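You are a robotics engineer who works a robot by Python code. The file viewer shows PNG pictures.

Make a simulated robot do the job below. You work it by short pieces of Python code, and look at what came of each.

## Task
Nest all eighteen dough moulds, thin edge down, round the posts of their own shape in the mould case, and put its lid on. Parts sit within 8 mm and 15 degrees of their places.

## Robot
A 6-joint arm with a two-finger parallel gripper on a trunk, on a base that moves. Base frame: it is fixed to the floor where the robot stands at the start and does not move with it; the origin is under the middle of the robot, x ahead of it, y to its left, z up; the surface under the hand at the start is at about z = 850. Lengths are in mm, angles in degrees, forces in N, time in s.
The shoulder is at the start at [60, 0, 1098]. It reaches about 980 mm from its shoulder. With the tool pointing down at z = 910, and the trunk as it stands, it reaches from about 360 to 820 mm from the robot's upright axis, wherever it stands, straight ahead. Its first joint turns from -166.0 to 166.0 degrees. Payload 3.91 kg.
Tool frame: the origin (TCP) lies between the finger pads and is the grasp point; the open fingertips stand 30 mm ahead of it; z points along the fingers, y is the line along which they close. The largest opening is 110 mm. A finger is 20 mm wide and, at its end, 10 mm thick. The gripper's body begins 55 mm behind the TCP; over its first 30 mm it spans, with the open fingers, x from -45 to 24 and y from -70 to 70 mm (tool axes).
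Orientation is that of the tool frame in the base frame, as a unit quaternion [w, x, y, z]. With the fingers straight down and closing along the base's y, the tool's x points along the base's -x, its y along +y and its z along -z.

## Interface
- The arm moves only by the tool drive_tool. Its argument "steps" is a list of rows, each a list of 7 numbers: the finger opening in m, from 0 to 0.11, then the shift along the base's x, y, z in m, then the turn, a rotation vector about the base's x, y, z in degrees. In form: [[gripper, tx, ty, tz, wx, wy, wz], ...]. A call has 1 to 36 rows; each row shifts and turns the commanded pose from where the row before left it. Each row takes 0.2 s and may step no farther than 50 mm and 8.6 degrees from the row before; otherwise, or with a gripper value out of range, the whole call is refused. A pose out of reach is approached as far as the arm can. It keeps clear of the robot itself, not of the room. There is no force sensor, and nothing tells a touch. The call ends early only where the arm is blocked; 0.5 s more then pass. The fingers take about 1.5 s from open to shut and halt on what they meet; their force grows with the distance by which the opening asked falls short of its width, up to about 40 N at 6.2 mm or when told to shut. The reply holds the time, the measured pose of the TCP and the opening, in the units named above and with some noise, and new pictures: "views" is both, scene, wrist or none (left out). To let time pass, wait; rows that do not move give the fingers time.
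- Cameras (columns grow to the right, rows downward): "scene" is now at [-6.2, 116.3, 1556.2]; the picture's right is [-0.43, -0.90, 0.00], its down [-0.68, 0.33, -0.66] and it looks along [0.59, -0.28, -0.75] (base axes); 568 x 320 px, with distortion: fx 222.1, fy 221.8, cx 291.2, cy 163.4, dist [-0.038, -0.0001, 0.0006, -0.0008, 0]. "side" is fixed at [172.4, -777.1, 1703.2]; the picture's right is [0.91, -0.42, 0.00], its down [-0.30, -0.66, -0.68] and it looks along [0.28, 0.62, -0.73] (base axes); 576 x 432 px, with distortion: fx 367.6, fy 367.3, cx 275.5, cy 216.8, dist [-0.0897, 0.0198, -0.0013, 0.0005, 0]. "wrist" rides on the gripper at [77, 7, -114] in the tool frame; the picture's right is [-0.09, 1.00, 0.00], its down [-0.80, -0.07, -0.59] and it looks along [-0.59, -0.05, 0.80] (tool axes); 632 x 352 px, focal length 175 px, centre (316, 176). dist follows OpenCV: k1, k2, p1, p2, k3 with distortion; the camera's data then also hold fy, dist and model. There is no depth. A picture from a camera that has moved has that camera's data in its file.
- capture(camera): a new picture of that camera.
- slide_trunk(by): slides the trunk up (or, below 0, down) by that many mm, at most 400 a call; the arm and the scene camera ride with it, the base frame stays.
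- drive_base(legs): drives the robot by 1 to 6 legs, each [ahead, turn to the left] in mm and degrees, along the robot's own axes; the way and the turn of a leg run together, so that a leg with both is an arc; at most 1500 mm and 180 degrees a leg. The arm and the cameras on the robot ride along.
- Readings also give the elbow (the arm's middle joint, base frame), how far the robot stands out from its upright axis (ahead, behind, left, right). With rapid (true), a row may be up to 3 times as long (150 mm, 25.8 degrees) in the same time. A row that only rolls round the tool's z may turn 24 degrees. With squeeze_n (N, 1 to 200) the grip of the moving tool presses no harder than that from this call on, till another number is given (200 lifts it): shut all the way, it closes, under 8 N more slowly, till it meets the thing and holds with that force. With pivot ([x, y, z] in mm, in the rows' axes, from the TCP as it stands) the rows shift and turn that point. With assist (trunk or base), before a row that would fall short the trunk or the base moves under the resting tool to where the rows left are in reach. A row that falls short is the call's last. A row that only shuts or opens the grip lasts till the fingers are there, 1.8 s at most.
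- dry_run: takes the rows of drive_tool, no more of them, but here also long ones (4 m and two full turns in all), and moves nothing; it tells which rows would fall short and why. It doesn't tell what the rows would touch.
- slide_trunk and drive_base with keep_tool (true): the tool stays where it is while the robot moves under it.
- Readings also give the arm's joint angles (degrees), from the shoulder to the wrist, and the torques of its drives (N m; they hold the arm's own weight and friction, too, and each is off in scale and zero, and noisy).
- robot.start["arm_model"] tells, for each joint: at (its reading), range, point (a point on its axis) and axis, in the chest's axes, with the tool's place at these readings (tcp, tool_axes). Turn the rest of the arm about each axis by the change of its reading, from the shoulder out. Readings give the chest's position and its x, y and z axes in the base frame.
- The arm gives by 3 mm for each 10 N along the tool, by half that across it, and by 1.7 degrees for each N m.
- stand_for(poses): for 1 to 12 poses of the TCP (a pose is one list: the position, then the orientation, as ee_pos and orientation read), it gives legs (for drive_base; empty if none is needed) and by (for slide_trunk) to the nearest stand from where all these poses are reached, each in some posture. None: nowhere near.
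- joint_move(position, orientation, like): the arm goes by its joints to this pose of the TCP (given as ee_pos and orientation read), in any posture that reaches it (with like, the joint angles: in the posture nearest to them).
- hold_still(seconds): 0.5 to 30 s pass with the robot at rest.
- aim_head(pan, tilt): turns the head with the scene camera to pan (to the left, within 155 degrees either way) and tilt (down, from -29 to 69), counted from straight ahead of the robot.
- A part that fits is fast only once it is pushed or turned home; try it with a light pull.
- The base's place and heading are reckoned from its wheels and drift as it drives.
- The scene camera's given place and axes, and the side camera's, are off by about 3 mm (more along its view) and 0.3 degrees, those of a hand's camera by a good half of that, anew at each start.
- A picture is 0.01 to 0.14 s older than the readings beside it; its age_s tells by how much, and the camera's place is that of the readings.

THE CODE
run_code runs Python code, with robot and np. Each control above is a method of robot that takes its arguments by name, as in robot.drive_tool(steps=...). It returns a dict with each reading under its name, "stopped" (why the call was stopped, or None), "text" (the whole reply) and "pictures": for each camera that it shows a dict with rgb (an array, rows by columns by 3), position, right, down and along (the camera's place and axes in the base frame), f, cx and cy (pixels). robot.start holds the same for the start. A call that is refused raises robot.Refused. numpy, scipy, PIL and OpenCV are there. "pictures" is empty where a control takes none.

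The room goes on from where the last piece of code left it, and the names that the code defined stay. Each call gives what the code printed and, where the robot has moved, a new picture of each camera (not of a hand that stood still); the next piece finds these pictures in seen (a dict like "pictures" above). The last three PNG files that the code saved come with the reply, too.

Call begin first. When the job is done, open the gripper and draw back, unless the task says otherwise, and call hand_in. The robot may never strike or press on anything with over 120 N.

Request:
begin()

```text
The code runs in /workdir/runs/start0.
time_s: 0.0
ee_pos: [279.6, -379.4, 1104.0]
orientation: [0.0, 0.0, 1.0, 0.0]
opening: 110.0
joint angles: [59.9, 10.6, 0.0, 113.2, 0.0, 56.1, -59.9]
joint torques: [0.32, -13.83, 0.32, -7.64, 0.02, 0.06, 0.09]
elbow: [116.1, -97.5, 1484.0]
trunk travel left (down, up): [-523.0, 87.0]
robot x, y, heading: [-2.1, -0.4, 0.2]
stands out: [335.0, 260.0, 263.0, 450.0]
chest position: [0.2, -0.4, 1098.0]
chest axes: [[1.0, 0.0, 0.0], [0.0, 1.0, 0.0], [0.0, 0.0, 1.0]]
head pan, tilt: [-25.6, 49.0]
at 0 s; pictures: scene, wrist, side
```

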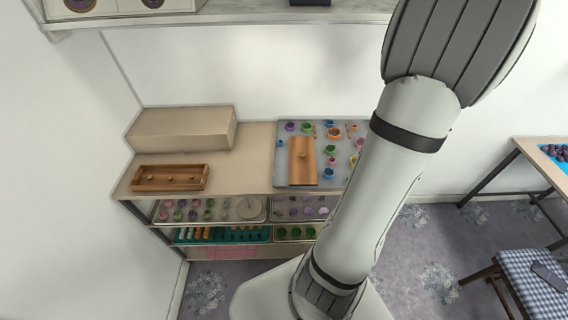

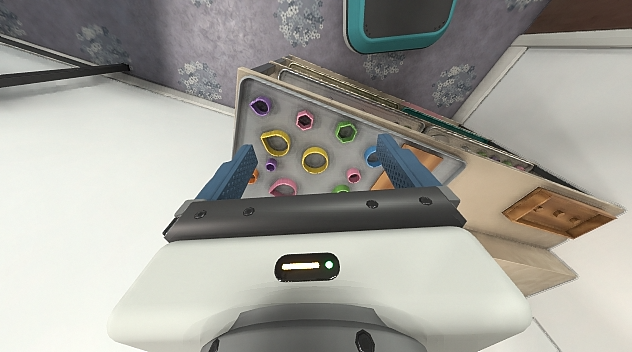

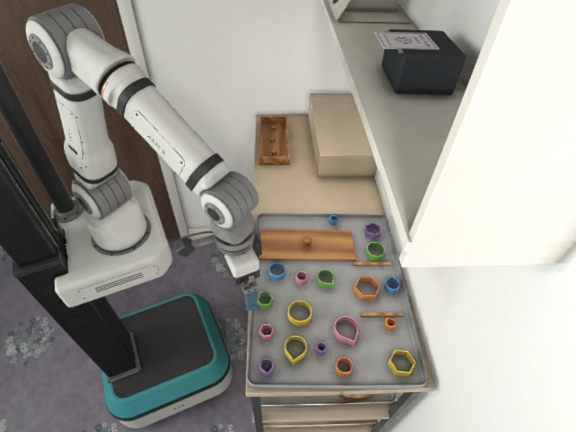

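```python
import cv2, json
from PIL import Image
st=robot.start
for k,v in st.items():
    if k not in('pictures',): print(k, v)
for k,p in st['pictures'].items():
    print(k,{a:b for a,b in p.items() if a!='rgb'})
def save(rgb,name,scale=2,crop=None):
    im=rgb
    if crop: im=im[crop[1]:crop[3],crop[0]:crop[2]]
    im=cv2.resize(np.ascontiguousarray(im),None,fx=scale,fy=scale,interpolation=cv2.INTER_CUBIC)
    Image.fromarray(im).save(name)
save(st['pictures']['side']['rgb'],'a.png',4,(230,90,450,400))
save(st['pictures']['scene']['rgb'],'b.png',4,(100,90,400,260))
save(st['pictures']['wrist']['rgb'],'c.png',3,(220,50,632,290))
```

```text
stopped None
text time_s: 0.0
ee_pos: [279.6, -379.4, 1104.0]
orientation: [0.0, 0.0, 1.0, 0.0]
opening: 110.0
joint angles: [59.9, 10.6, 0.0, 113.2, 0.0, 56.1, -59.9]
joint torques: [0.32, -13.83, 0.32, -7.64, 0.02, 0.06, 0.09]
elbow: [116.1, -97.5, 1484.0]
trunk travel left (down, up): [-523.0, 87.0]
robot x, y, heading: [-2.1, -0.4, 0.2]
stands out: [335.0, 260.0, 263.0, 450.0]
chest position: [0.2, -0.4, 1098.0]
chest axes: [[1.0, 0.0, 0.0], [0.0, 1.0, 0.0], [0.0, 0.0, 1.0]]
head pan, tilt: [-25.6, 49.0]
time_s 0.0
ee_pos [279.6, -379.4, 1104.0]
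orientation [0.0, 0.0, 1.0, 0.0]
opening 110.0
joint angles [59.9, 10.6, 0.0, 113.2, 0.0, 56.1, -59.9]
joint torques [0.32, -13.83, 0.32, -7.64, 0.02, 0.06, 0.09]
elbow [116.1, -97.5, 1484.0]
trunk travel left (down, up) [-523.0, 87.0]
robot x, y, heading [-2.1, -0.4, 0.2]
stands out [335.0, 260.0, 263.0, 450.0]
chest position [0.2, -0.4, 1098.0]
chest axes [[1.0, 0.0, 0.0], [0.0, 1.0, 0.0], [0.0, 0.0, 1.0]]
head pan, tilt [-25.6, 49.0]
arm_model {'at': [59.92, 10.62, 0.0, 113.24, -0.01, 56.14, -59.92], 'range': [[-164.0, 164.0], [-84.0, 118.0], [0.0, 0.0], [2.0, 147.0], [-164.0, 164.0], [-115.0, 115.0], [-172.0, 172.0]], 'point': [[60.0, 0.0, -159.8], [60.0, 0.0, 0.2], [71.0, -19.1, 118.1], [115.5, -95.9, 386.3], [175.4, -199.2, 351.8], [280.1, -380.0, 211.6], [280.1, -380.0, 141.6]], 'axis': [[0.0, 0.0, -1.0], [0.8653, 0.5012, 0.0], [0.0, 0.0, 0.0], [0.8653, 0.5012, 0.0], [0.4162, -0.7186, -0.5571], [0.8653, 0.5013, -0.0001], [-0.0001, 0.0, -1.0]], 'slides': [False, False, False, False, False, False, False], 'tcp': [280.1, -380.0, 6.6], 'tool_axes': [[-1.0, -0.0001, 0.0001], [-0.0001, 1.0, 0.0], [-0.0001, 0.0, -1.0]]}
scene {'position': array([  -6.2,  116.3, 1556.2]), 'right': array([-0.4323, -0.9017,  0.    ]), 'down': array([-0.6806,  0.3263, -0.6559]), 'along': array([ 0.5915, -0.2836, -0.7548]), 'f': 222.1, 'cx': 291.2, 'cy': 163.4, 'fy': 221.8, 'dist': array([-0.038 , -0.0001,  0.0006, -0.0008,  0.    ]), 'model': 'radial', 'age_s': 0.048}
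wrist {'position': array([ 201.6, -374. , 1218.8]), 'right': array([ 0.0876,  0.9961, -0.0014]), 'down': array([ 0.8016, -0.0697,  0.5939]), 'along': array([ 0.5915, -0.0531, -0.8046]), 'f': 175.3, 'cx': 316.0, 'cy': 176.0, 'age_s': 0.022}
side {'position': array([ 172.4, -777.1, 1703.2]), 'right': array([ 0.909 , -0.4168,  0.    ]), 'down': array([-0.3041, -0.6632, -0.6838]), 'along': array([ 0.285 ,  0.6216, -0.7296]), 'f': 367.6, 'cx': 275.5, 'cy': 216.8, 'fy': 367.3, 'dist': array([-0.0897,  0.0198, -0.0013,  0.0005,  0.    ]), 'model': 'radial', 'age_s': 0.024}
at 0 s; pictures: a.png, b.png, c.png
```

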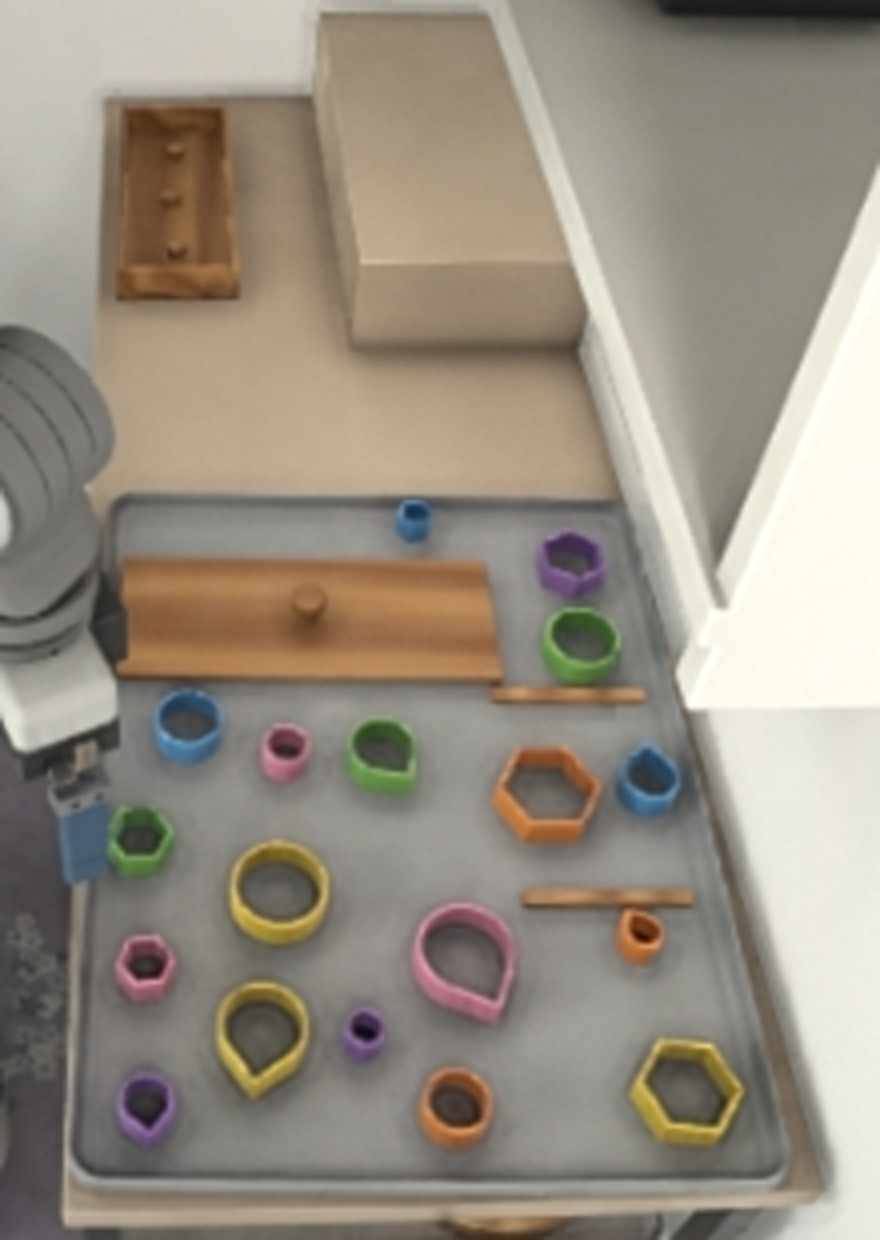

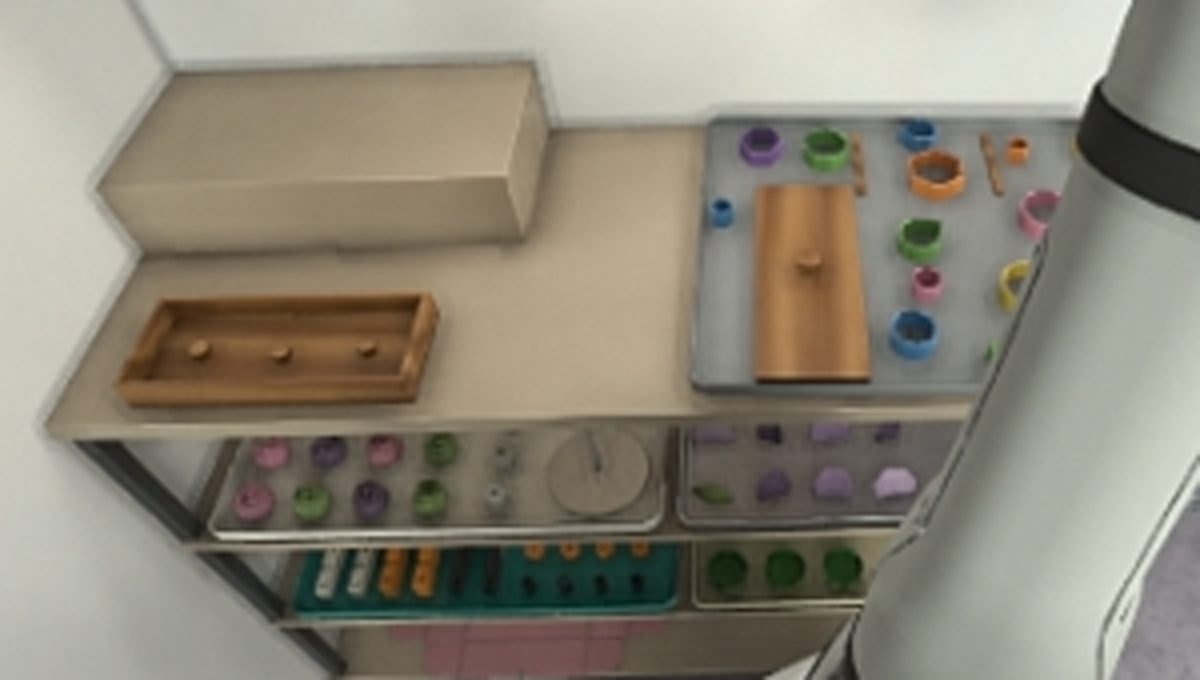

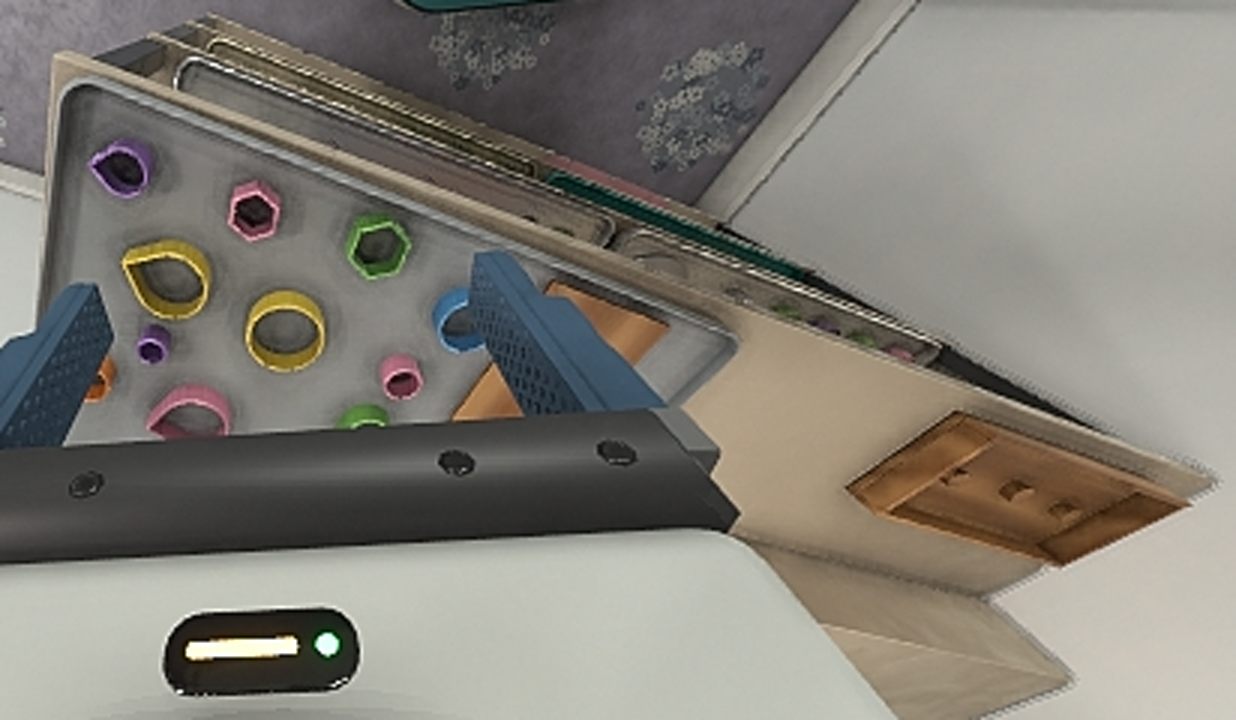

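```python
from scipy.spatial.transform import Rotation as Rot
def cam_R(c): return np.array([c['right'],c['down'],c['along']],float)
def proj(c,P):
    P=np.asarray(P,float); sh=P.shape[:-1]
    Q=(P.reshape(-1,3)-c['position'])@cam_R(c).T
    x=Q[:,0]/Q[:,2]; y=Q[:,1]/Q[:,2]
    if 'dist' in c and c['dist'] is not None:
        k1,k2,p1,p2,k3=c['dist']; r2=x*x+y*y
        rad=1+k1*r2+k2*r2**2+k3*r2**3
        x,y=x*rad+2*p1*x*y+p2*(r2+2*x*x), y*rad+p1*(r2+2*y*y)+2*p2*x*y
    u=c['f']*x+c['cx']; v=c.get('fy',c['f'])*y+c['cy']
    u[Q[:,2]<=0]=-1e4
    return np.stack([u,v],-1).reshape(sh+(2,))
def ray(c,uv):
    uv=np.asarray(uv,float).reshape(-1,1,2)
    K=np.array([[c['f'],0,c['cx']],[0,c.get('fy',c['f']),c['cy']],[0,0,1]])
    d=np.asarray(c['dist'],float) if 'dist' in c else np.zeros(5)
    xy=cv2.undistortPoints(uv,K,d).reshape(-1,2)
    D=np.c_[xy,np.ones(len(xy))]@cam_R(c)
    return D
def back(c,uv,z):
    D=ray(c,uv); t=(z-c['position'][2])/D[:,2]
    return c['position']+D*t[:,None]
def tri(obs):
    A=np.zeros((3,3));b=np.zeros(3)
    for c,uv in obs:
        d=ray(c,uv)[0]; d/=np.linalg.norm(d); M=np.eye(3)-np.outer(d,d)
        A+=M;b+=M@c['position']
    P=np.linalg.solve(A,b)
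    return P,[np.round(proj(c,P)-uv,1) for c,uv in obs]
def topdown(c,x0,x1,y0,y1,z,res=1.0,grid=50):
    # picture: up=+x, left=+y
    xs=np.arange(x1,x0,-res); ys=np.arange(y1,y0,-res)
    X,Y=np.meshgrid(xs,ys,indexing='ij')
    uv=proj(c,np.stack([X,Y,np.full_like(X,z)],-1)).astype(np.float32)
    im=cv2.remap(c['rgb'],uv[...,0],uv[...,1],cv2.INTER_CUBIC)
    if grid:
        for x in np.arange(np.ceil(x0/grid)*grid,x1,grid):
            r=int((x1-x)/res); cv2.line(im,(0,r),(8,r),(255,0,0),1); cv2.putText(im,str(int(x)),(10,r+4),0,0.35,(255,0,0),1)
            for y in np.arange(np.ceil(y0/grid)*grid,y1,grid):
                cv2.circle(im,(int((y1-y)/res),r),1,(255,0,0),-1)
        for y in np.arange(np.ceil(y0/grid)*grid,y1,grid):
            cc=int((y1-y)/res); cv2.putText(im,str(int(y)),(cc-12,12),0,0.35,(255,0,0),1)
    return im
S0=st['pictures']
Image.fromarray(topdown(S0['side'],100,1100,-800,700,855,1.25,100)).save('a.png')
Image.fromarray(topdown(S0['scene'],100,1100,-800,700,855,1.25,100)).save('b.png')
Image.fromarray(topdown(S0['wrist'],100,1100,-800,700,855,1.25,100)).save('c.png')
```

```text
at 0 s; pictures: a.png, b.png, c.png
```

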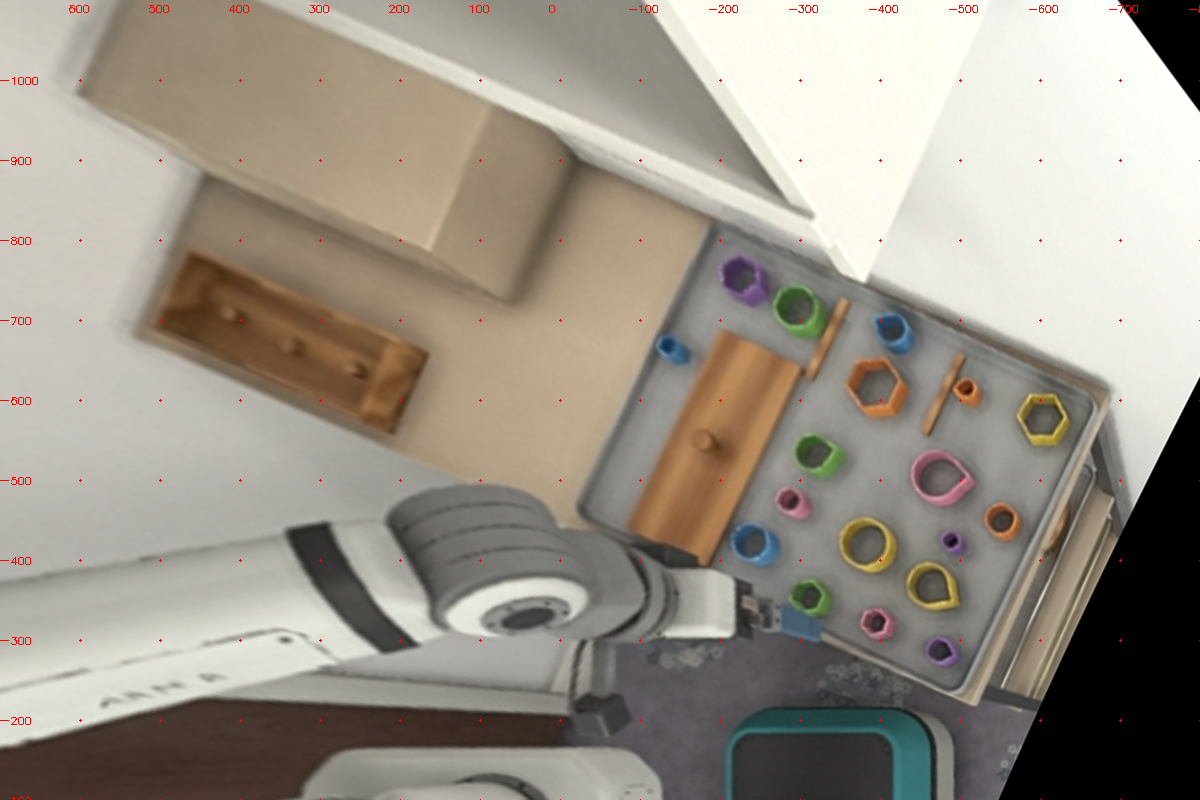

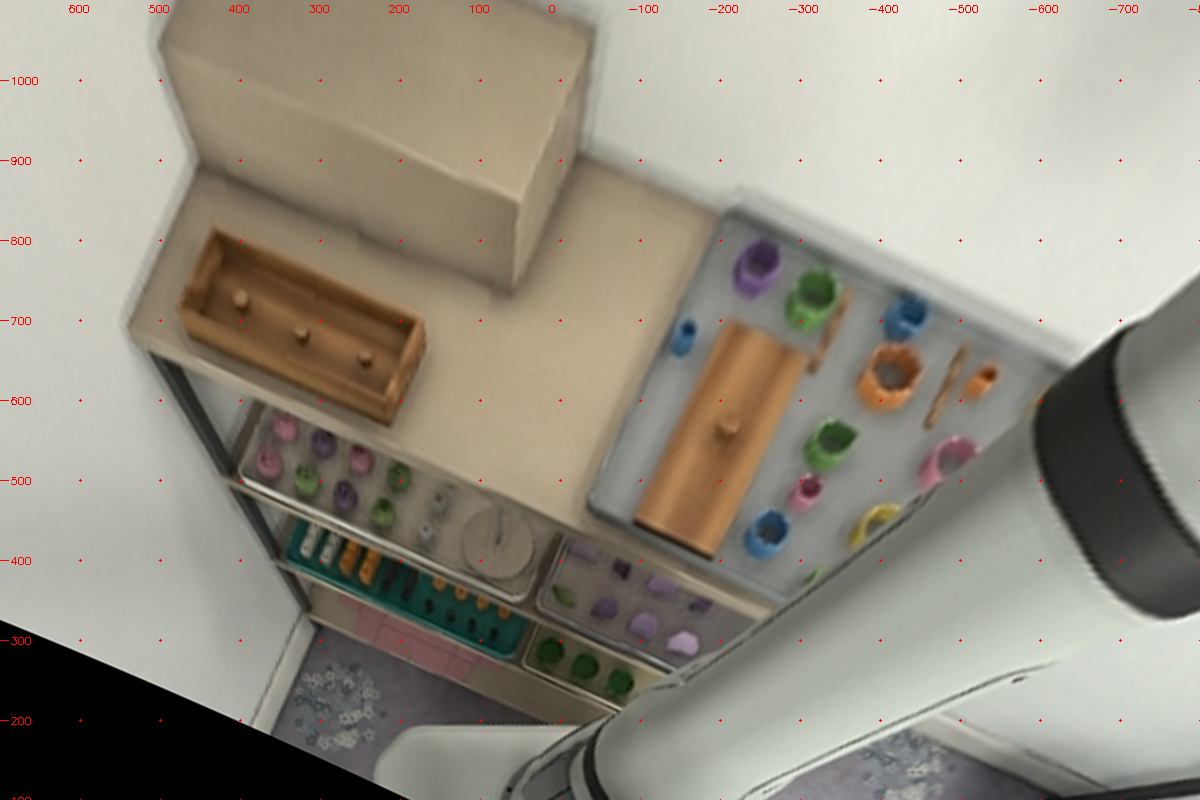

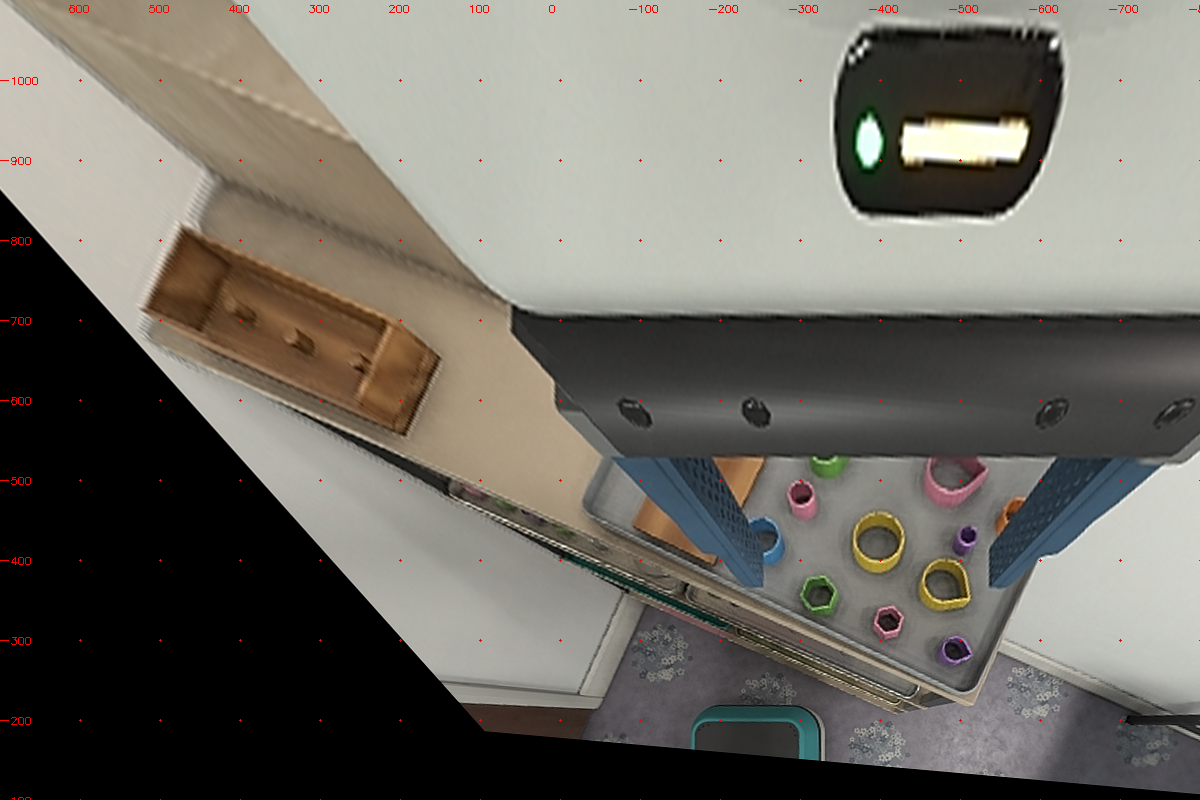

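```python
r1=robot.aim_head(pan=-10,tilt=10); save(r1['pictures']['scene']['rgb'],'a.png',2)
r2=robot.aim_head(pan=45,tilt=35); save(r2['pictures']['scene']['rgb'],'b.png',2)
r3=robot.aim_head(pan=0,tilt=69); save(r3['pictures']['scene']['rgb'],'c.png',2)
print(r3['text'])
```

```text
time_s: 4.6
ee_pos: [279.6, -379.4, 1104.0]
orientation: [0.0, 0.0, 1.0, 0.0]
opening: 110.0
joint angles: [59.9, 10.6, 0.0, 113.2, 0.0, 56.1, -59.9]
joint torques: [-0.03, -13.96, 0.22, -7.83, -0.05, 0.05, 0.1]
elbow: [116.1, -97.5, 1484.0]
trunk travel left (down, up): [-523.0, 87.0]
robot x, y, heading: [-2.1, -0.4, 0.2]
stands out: [335.0, 260.0, 263.0, 450.0]
chest position: [0.2, -0.4, 1098.0]
chest axes: [[1.0, 0.0, 0.0], [0.0, 1.0, 0.0], [0.0, 0.0, 1.0]]
head pan, tilt: [-0.1, 68.8]
at 5 s; pictures: scene, wrist, side, a.png, b.png, c.png
```

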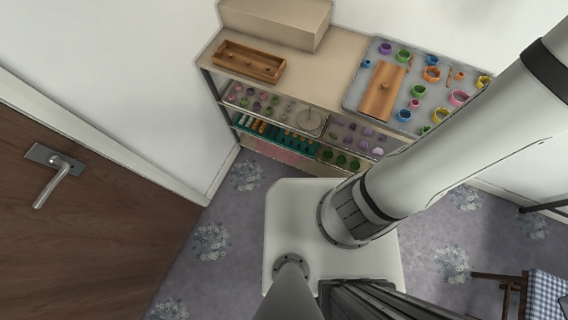

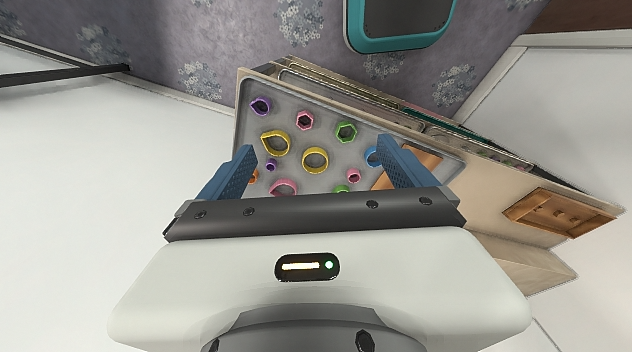

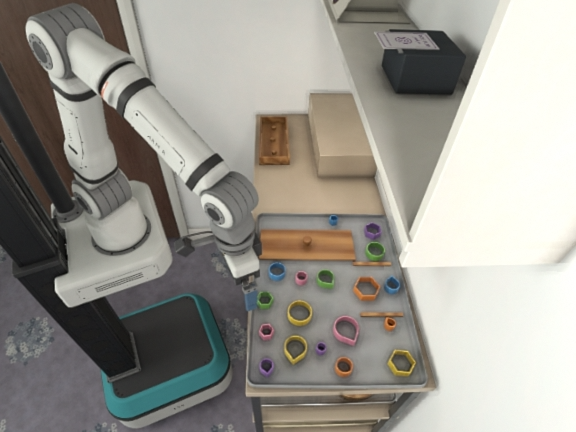

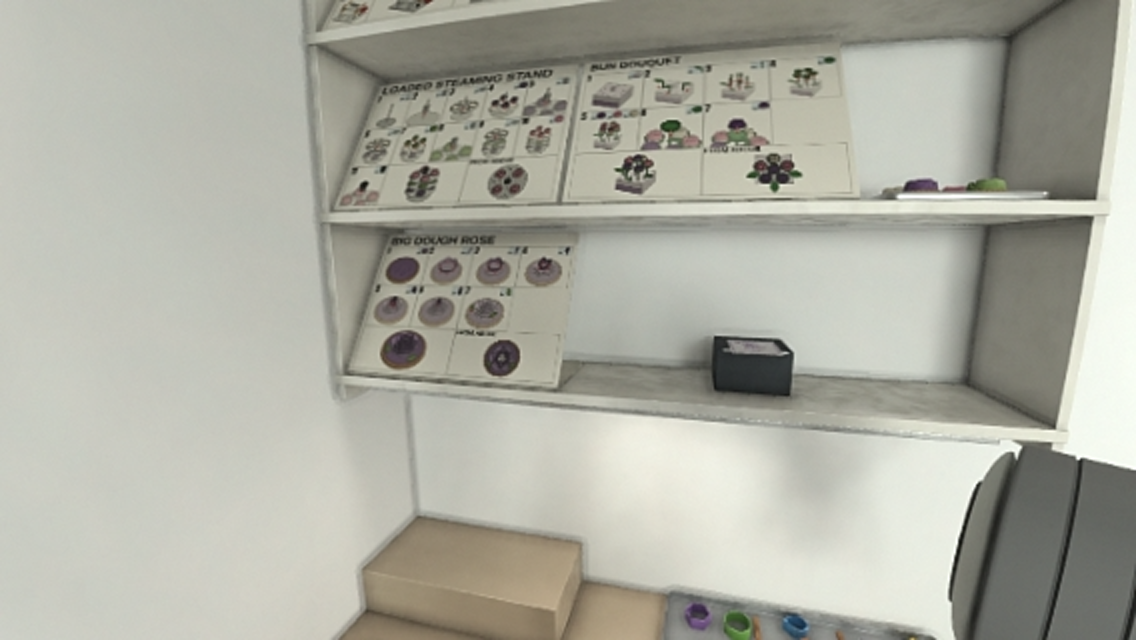

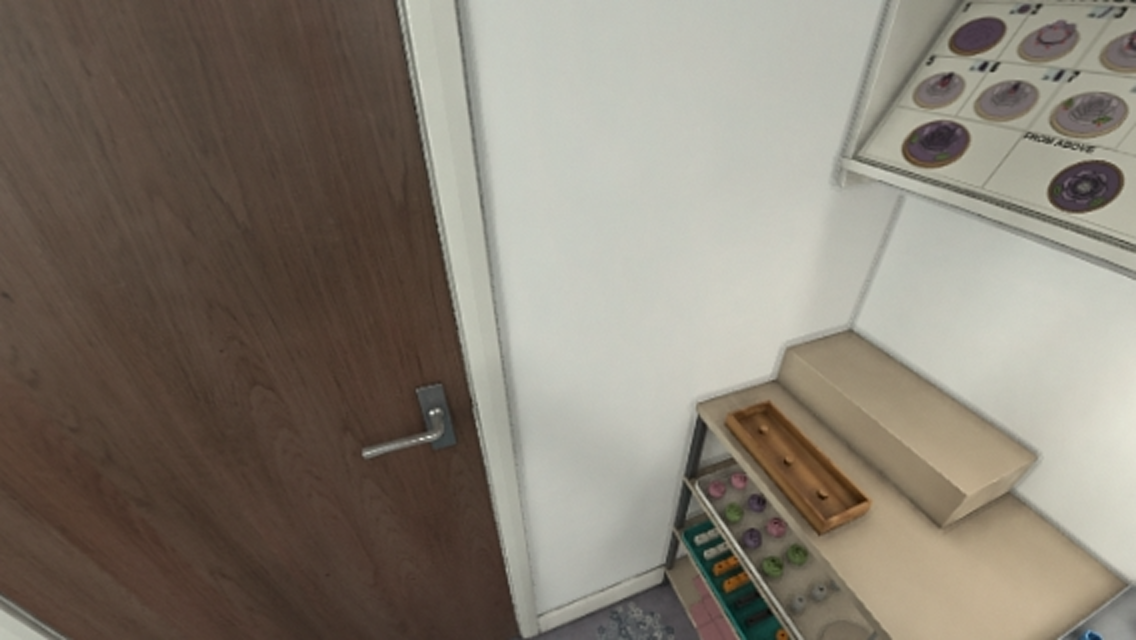

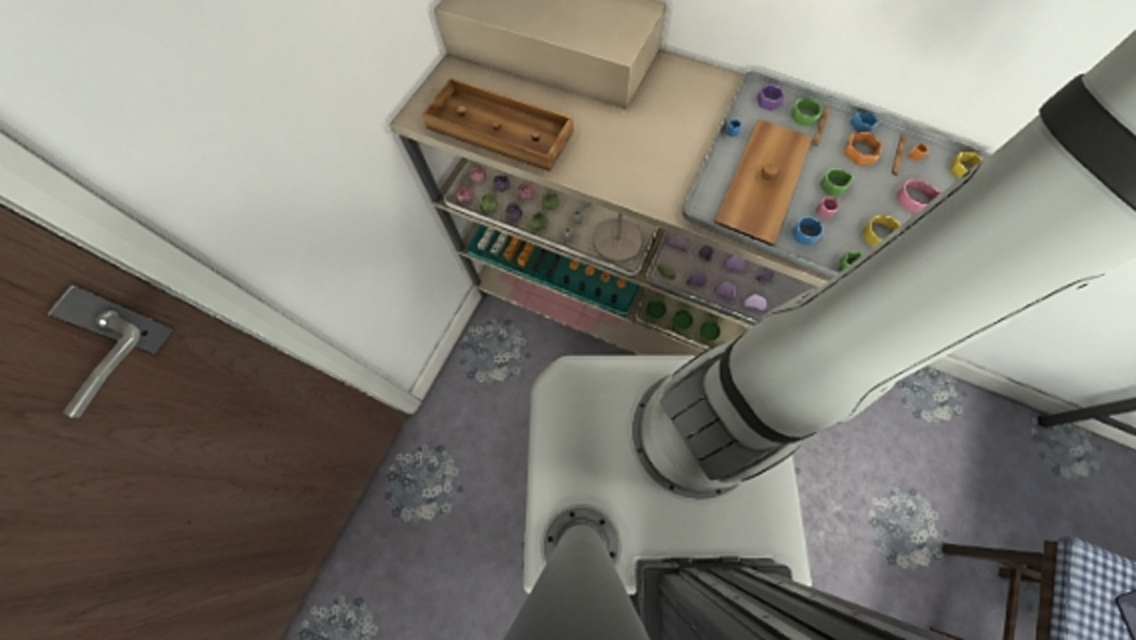

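```python
c1=r1['pictures']['scene']; c2=r2['pictures']['scene']; c3=r3['pictures']['scene']; sd=S0['side']; wr=S0['wrist']
th=np.radians(-24.6); eu=np.array([np.cos(th),np.sin(th),0]); ev=np.array([-np.sin(th),np.cos(th),0])
def uvz(P): P=np.asarray(P); return np.round([P@eu,P@ev,P[2]],1)
P,e=tri([(c1,(533,221)),(sd,(402,266))]); print('shelf corner',P,uvz(P),e)
P,e=tri([(c3,(196,62)),(sd,(256,114)),(wr,(626,211))]); print('table FL corner',P,uvz(P),e)
P,e=tri([(sd,(246,396)),(wr,(238,67))]); print('table FR corner',P,uvz(P),e)
P,e=tri([(c3,(313,52)),(sd,(318,176))]); print('box bottom corner',P,uvz(P),e)
P,e=tri([(c3,(315,33)),(sd,(319,155))]); print('box top corner',P,uvz(P),e)
for z in (200,250,300):
    print(z,np.round(back(sd,[(205,296),(228,375),(125,425)],z)), np.round(back(wr,[(350,50),(440,40),(400,52)],z)))
print(uvz(back(c2,[(270,316)],0)[0]),uvz(back(c2,[(332,291)],0)[0]))
save(sd['rgb'],'a.png',2)
```

```text
shelf corner [ 420.25703726 -609.24544552 1356.38605701] [ 635.7 -379.  1356.4] [array([3.2, 3.1]), array([ 5.3, -6.5])]
table FL corner [685.30098875 535.68033692 852.34396629] [400.1 772.3 852.3] [array([0.1, 0.5]), array([0.8, 0.2]), array([2.3, 0.1])]
table FR corner [ 218.85892493 -517.68938196  846.63757708] [ 414.5 -379.6  846.6] [array([-0.1,  0. ]), array([0. , 0.1])]
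box bottom corner [722.43260675  59.24307542 862.43359518] [632.2 354.6 862.4] [array([0.2, 1. ]), array([ 0.6, -1. ])]
box top corner [717.55761203  60.44048251 954.00953646] [627.3 353.7 954. ] [array([0.2, 0.9]), array([ 0.4, -0.8])]
200 [[ 246.  178.  200.]
 [ 218. -215.  200.]
 [-205. -239.  200.]] [[ 228. -217.  200.]
 [ 227.  194.  200.]
 [ 257.   20.  200.]]
250 [[ 244.  146.  250.]
 [ 217. -234.  250.]
 [-193. -257.  250.]] [[ 227. -224.  250.]
 [ 226.  166.  250.]
 [ 254.    0.  250.]]
300 [[ 241.  114.  300.]
 [ 215. -253.  300.]
 [-180. -275.  300.]] [[ 226. -232.  300.]
 [ 225.  138.  300.]
 [ 251.  -19.  300.]]
[-25.5 771.5  -0. ] [414.9 770.9   0. ]
at 5 s; pictures: a.png
```

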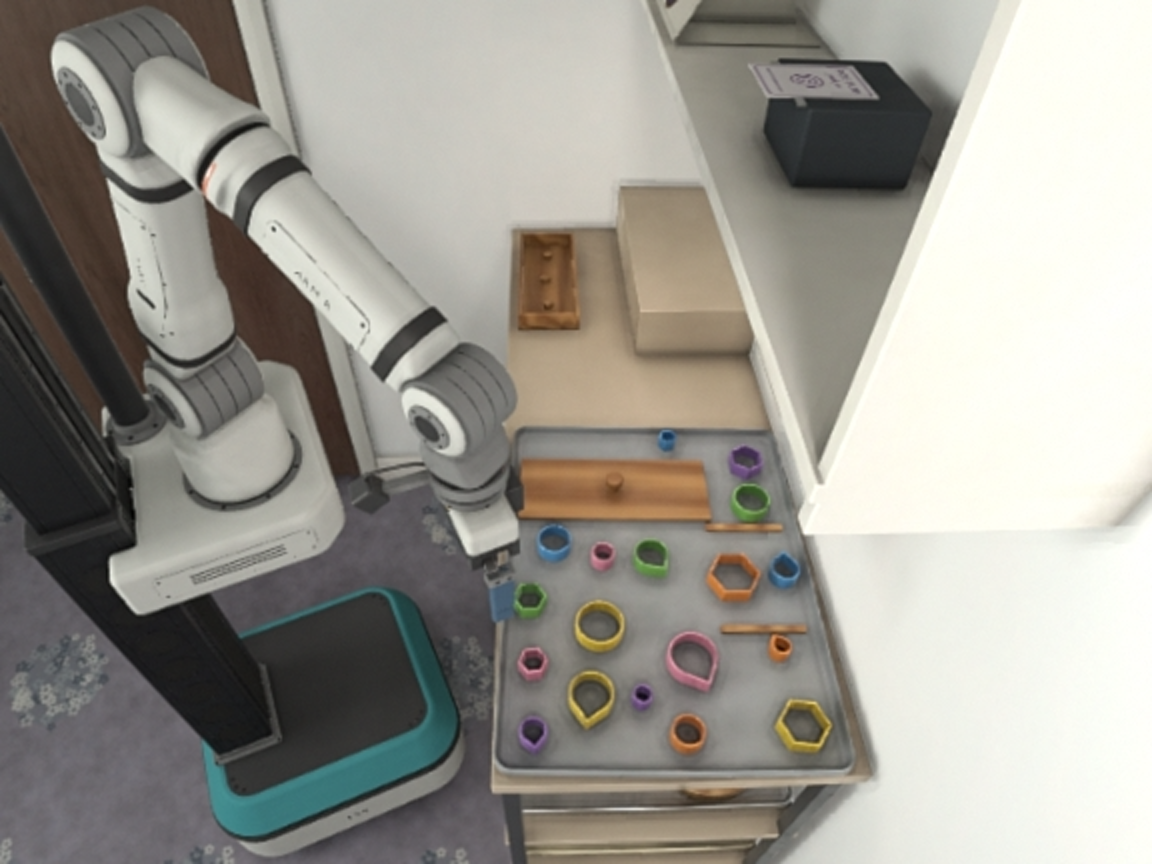

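```python
import time
AM=st['arm_model']
def q2R(q): return Rot.from_quat([q[1],q[2],q[3],q[0]]).as_matrix()
def R2q(R):
    x,y,z,w=Rot.from_matrix(R).as_quat(); return [w,x,y,z]
R0=np.diag([-1.,1,-1])
def Rz(d): return Rot.from_euler('z',d,degrees=True).as_matrix()
def Ry(d): return Rot.from_euler('y',d,degrees=True).as_matrix()
def Rx(d): return Rot.from_euler('x',d,degrees=True).as_matrix()
def Rdown(yaw,pitch=0,roll=0):
    # pitch>0: fingers point forward (away from the camera side)
    return Rz(yaw)@Ry(-pitch)@Rx(roll)@R0
last=r3
G=110.0
def upd(r):
    global last; last=r; return r
def pose(): return np.array(last['ee_pos'],float), q2R(last['orientation'])
def yaw_of(R): 
    y=R[:,1]; return np.degrees(np.arctan2(-y[0],y[1]))
def fk(q,chest=None):
    if chest is None: chest=last
    T=np.eye(4); pts=[]
    for i in range(7):
        p=np.array(AM['point'][i],float); a=np.array(AM['axis'][i],float)
        pts.append((T@np.r_[p,1])[:3])
        if np.linalg.norm(a)<.5: continue
        Ri=Rot.from_rotvec(a/np.linalg.norm(a)*np.radians(q[i]-AM['at'][i])).as_matrix()
        Ti=np.eye(4); Ti[:3,:3]=Ri; Ti[:3,3]=p-Ri@p; T=T@Ti
    tcp=(T@np.r_[AM['tcp'],1])[:3]; R=T[:3,:3]@np.array(AM['tool_axes']).T
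    C=np.array(chest['chest axes'],float).T; o=np.array(chest['chest position'],float)
    U,_,Vt=np.linalg.svd(C); C=U@Vt
    return C@tcp+o, C@R, np.array(pts)@C.T+o
def mkrows(p0,Ra,p1,Rb,g,step=30,astep=8,yawdir=None,ease=True):
    d=p1-p0; rv=Rot.from_matrix(Rb@Ra.T).as_rotvec(degrees=True)
    if yawdir is not None and abs(rv[2])>90 and np.sign(rv[2])!=yawdir:
        a=np.linalg.norm(rv); rv=rv/a*(a-360)
    n=int(max(1,np.ceil(np.linalg.norm(d)/step),np.ceil(np.linalg.norm(rv)/astep)))
    w=np.ones(n)
    if ease and n>=3: w=np.r_[0.5,np.ones(n-1),0.5]
    w=w/w.sum()
    return [[g/1000,*(d*k/1000),*(rv*k)] for k in w]
def run(rows,views='none',**kw):
    for i in range(0,len(rows),36):
        r=robot.drive_tool(steps=[[float(x) for x in w] for w in rows[i:i+36]],views=views if i+36>=len(rows) else 'none',**kw); upd(r)
        if r['stopped']: print('STOPPED',r['stopped'],r['text']); raise RuntimeError('stopped')
    return r
def move(p=None,R=None,g=None,step=30,astep=8,yawdir=None,views='none',**kw):
    global G
    p0,Ra=pose()
    if g is not None: G=g
    p=p0 if p is None else np.array(p,float); R=Ra if R is None else R
    r=run(mkrows(p0,Ra,p,R,G,step,astep,yawdir),views,**kw)
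    p1,R1=pose()
    return np.round(p1-p,2), np.round(Rot.from_matrix(R1@R.T).as_rotvec(degrees=True),2)
def cap(cam='wrist'):
    r=robot.capture(camera=cam)
    c=r['pictures'][cam]
    if 'ee_pos' in r: upd(r)
    c['tcp'],c['R']=pose(); c['open']=last['opening']
    return c
print(fk(last['joint angles'])[:2])
print(move([330,-400,960],Rdown(-24.6)))
r=robot.capture(camera='wrist'); print(r['text']); print(r.keys())
c=cap(); save(c['rgb'],'a.png',3,(100,0,532,210))
```

```text
(array([ 280.66184469, -380.6593067 , 1104.98289669]), array([[-9.99999604e-01, -2.14210846e-06,  9.00702590e-04],
       [-3.43671262e-06,  9.99998972e-01, -1.43731791e-03],
       [-9.00698585e-04, -1.43733042e-03, -9.99998566e-01]]))
(array([ 0.9, -0.6, -1.4]), array([0.16, 0.2 , 0.  ]))
taken
dict_keys(['stopped', 'text', 'taken', 'pictures'])
at 6 s; pictures: scene, wrist, side, a.png
```

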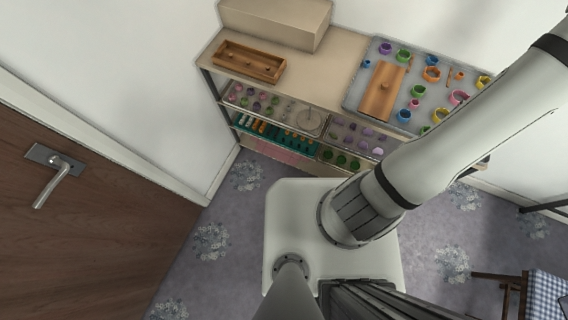

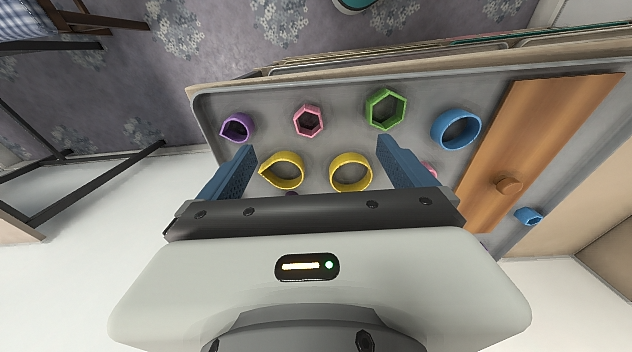

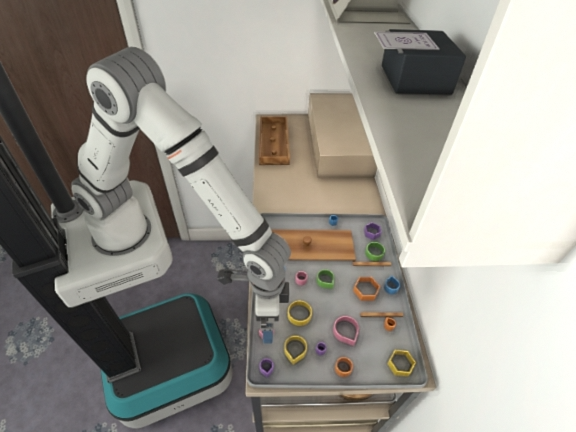

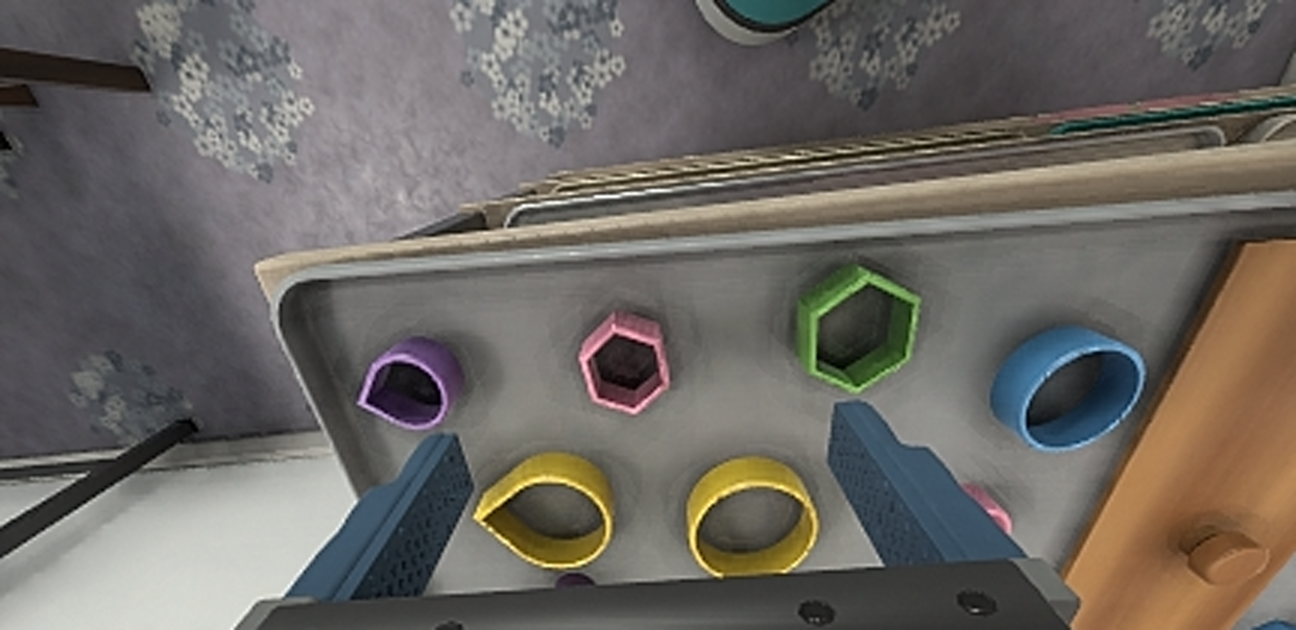

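```python
print(move([330,-330,1060],Rdown(-24.6)))
r=upd(robot.drive_base(legs=[[0,20],[42,0],[0,-44.8],[60,0]]))
print(r['text'])
```

```text
(array([-2. , -0.4,  1.7]), array([-0.19, -0.31,  0.  ]))
time_s: 13.3
ee_pos: [256.6, -444.0, 1061.6]
orientation: [0.004, 0.416, 0.909, -0.001]
opening: 110.0
joint angles: [50.9, 12.0, 0.0, 119.1, 0.3, 48.6, -26.4]
joint torques: [0.33, -14.1, 0.23, -6.82, 0.01, 0.03, 0.02]
elbow: [181.1, -147.5, 1479.9]
trunk travel left (down, up): [-523.0, 87.0]
robot x, y, heading: [93.9, -8.7, -24.6]
stands out: [385.0, 260.0, 263.0, 397.0]
chest position: [92.9, -8.7, 1098.0]
chest axes: [[0.9097, -0.4152, 0.0001], [0.4152, 0.9097, 0.0], [-0.0001, 0.0, 1.0]]
head pan, tilt: [-0.1, 68.8]
at 13 s; pictures: scene, wrist, side
```

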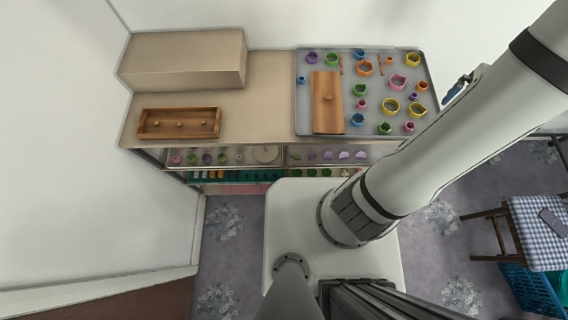

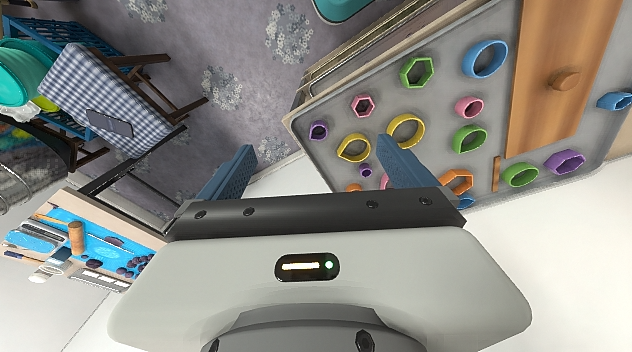

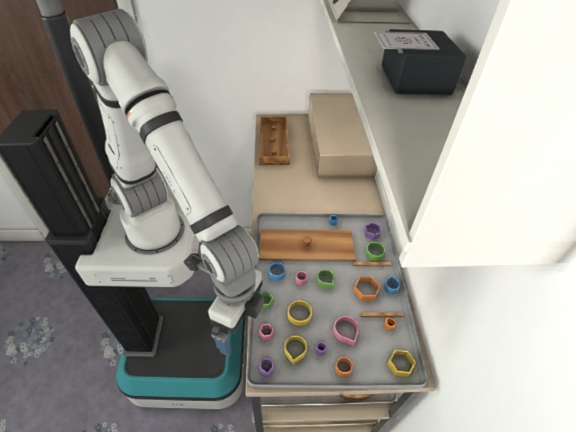

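```python
W=Rz(-24.6)
def pose(): return W.T@np.array(last['ee_pos'],float), W.T@q2R(last['orientation'])
def conv(c):
    c=dict(c)
    for k in('position','right','down','along'): c[k]=W.T@np.array(c[k],float)
    return c
def run(rows,views='none',**kw):
    rows=[[w[0],*(W@np.array(w[1:4])),*(W@np.array(w[4:7]))] for w in rows]
    for i in range(0,len(rows),36):
        r=robot.drive_tool(steps=[[float(x) for x in w] for w in rows[i:i+36]],views=views if i+36>=len(rows) else 'none',**kw); upd(r)
        if r['stopped']: print('STOPPED',r['stopped'],r['text']); raise RuntimeError('stopped')
    return r
def cap(cam='wrist'):
    r=robot.capture(camera=cam)
    c=conv(r['pictures'][cam])
    c['tcp'],c['R']=pose(); c['open']=last['opening']
    return c
def hold(s=0.5):
    upd(robot.hold_still(seconds=s)); return pose()
def rep(tp,tR):
    p,R=pose(); print(last['time_s'],np.round(p-tp,2),np.round(Rot.from_matrix(R@tR.T).as_rotvec(degrees=True),2))
tp=np.array([540,-200,960.]);tR=Rdown(0)
print(move(tp,tR))
for i in range(3):
    hold(); rep(tp,tR)
for i in range(3):
    run([[0.11,0,0,0,0,0,0]]); rep(tp,tR)
for i in range(3):
    move(tp,tR); rep(tp,tR)
hold(); rep(tp,tR)
c=cap(); print(c['R'].T@(c['position']-c['tcp']), c['R'].T@cam_R(c).T)
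save(c['rgb'],'a.png',3,(100,0,532,210))
print(last['ee_pos'],last['orientation'])
```

```text
(array([-0.11, -1.77,  1.1 ]), array([-0.1 ,  0.45,  0.  ]))
15.8 [-0.2  -2.03  1.3 ] [-0.07  0.34  0.  ]
16.3 [-0.2  -2.03  1.4 ] [-0.07  0.34  0.  ]
16.8 [-0.2  -2.03  1.4 ] [-0.07  0.34  0.  ]
17.0 [-0.2  -2.03  1.3 ] [-0.07  0.34  0.  ]
17.3 [-0.2  -2.03  1.3 ] [-0.07  0.34  0.  ]
17.6 [-0.2  -2.03  1.3 ] [-0.07  0.34  0.  ]
18.2 [ 0.43  0.9  -1.7 ] [-0.09 -0.14  0.  ]
18.9 [-0.61 -0.67  0.  ] [ 0.05 -0.22  0.  ]
19.2 [0.52 0.72 1.  ] [-0.09 -0.14  0.  ]
19.7 [0.52 0.72 1.  ] [-0.09 -0.14  0.  ]
[  78.27069907    6.10454965 -113.39608521] [[-8.79556276e-02 -8.00644732e-01 -5.92680044e-01]
 [ 9.96107816e-01 -7.03376266e-02 -5.26685325e-02]
 [ 4.87152315e-04 -5.94989169e-01  8.03694420e-01]]
[408.5, -406.2, 961.0] [0.001, 0.213, 0.977, -0.001]
at 20 s; pictures: scene, wrist, side, a.png
```

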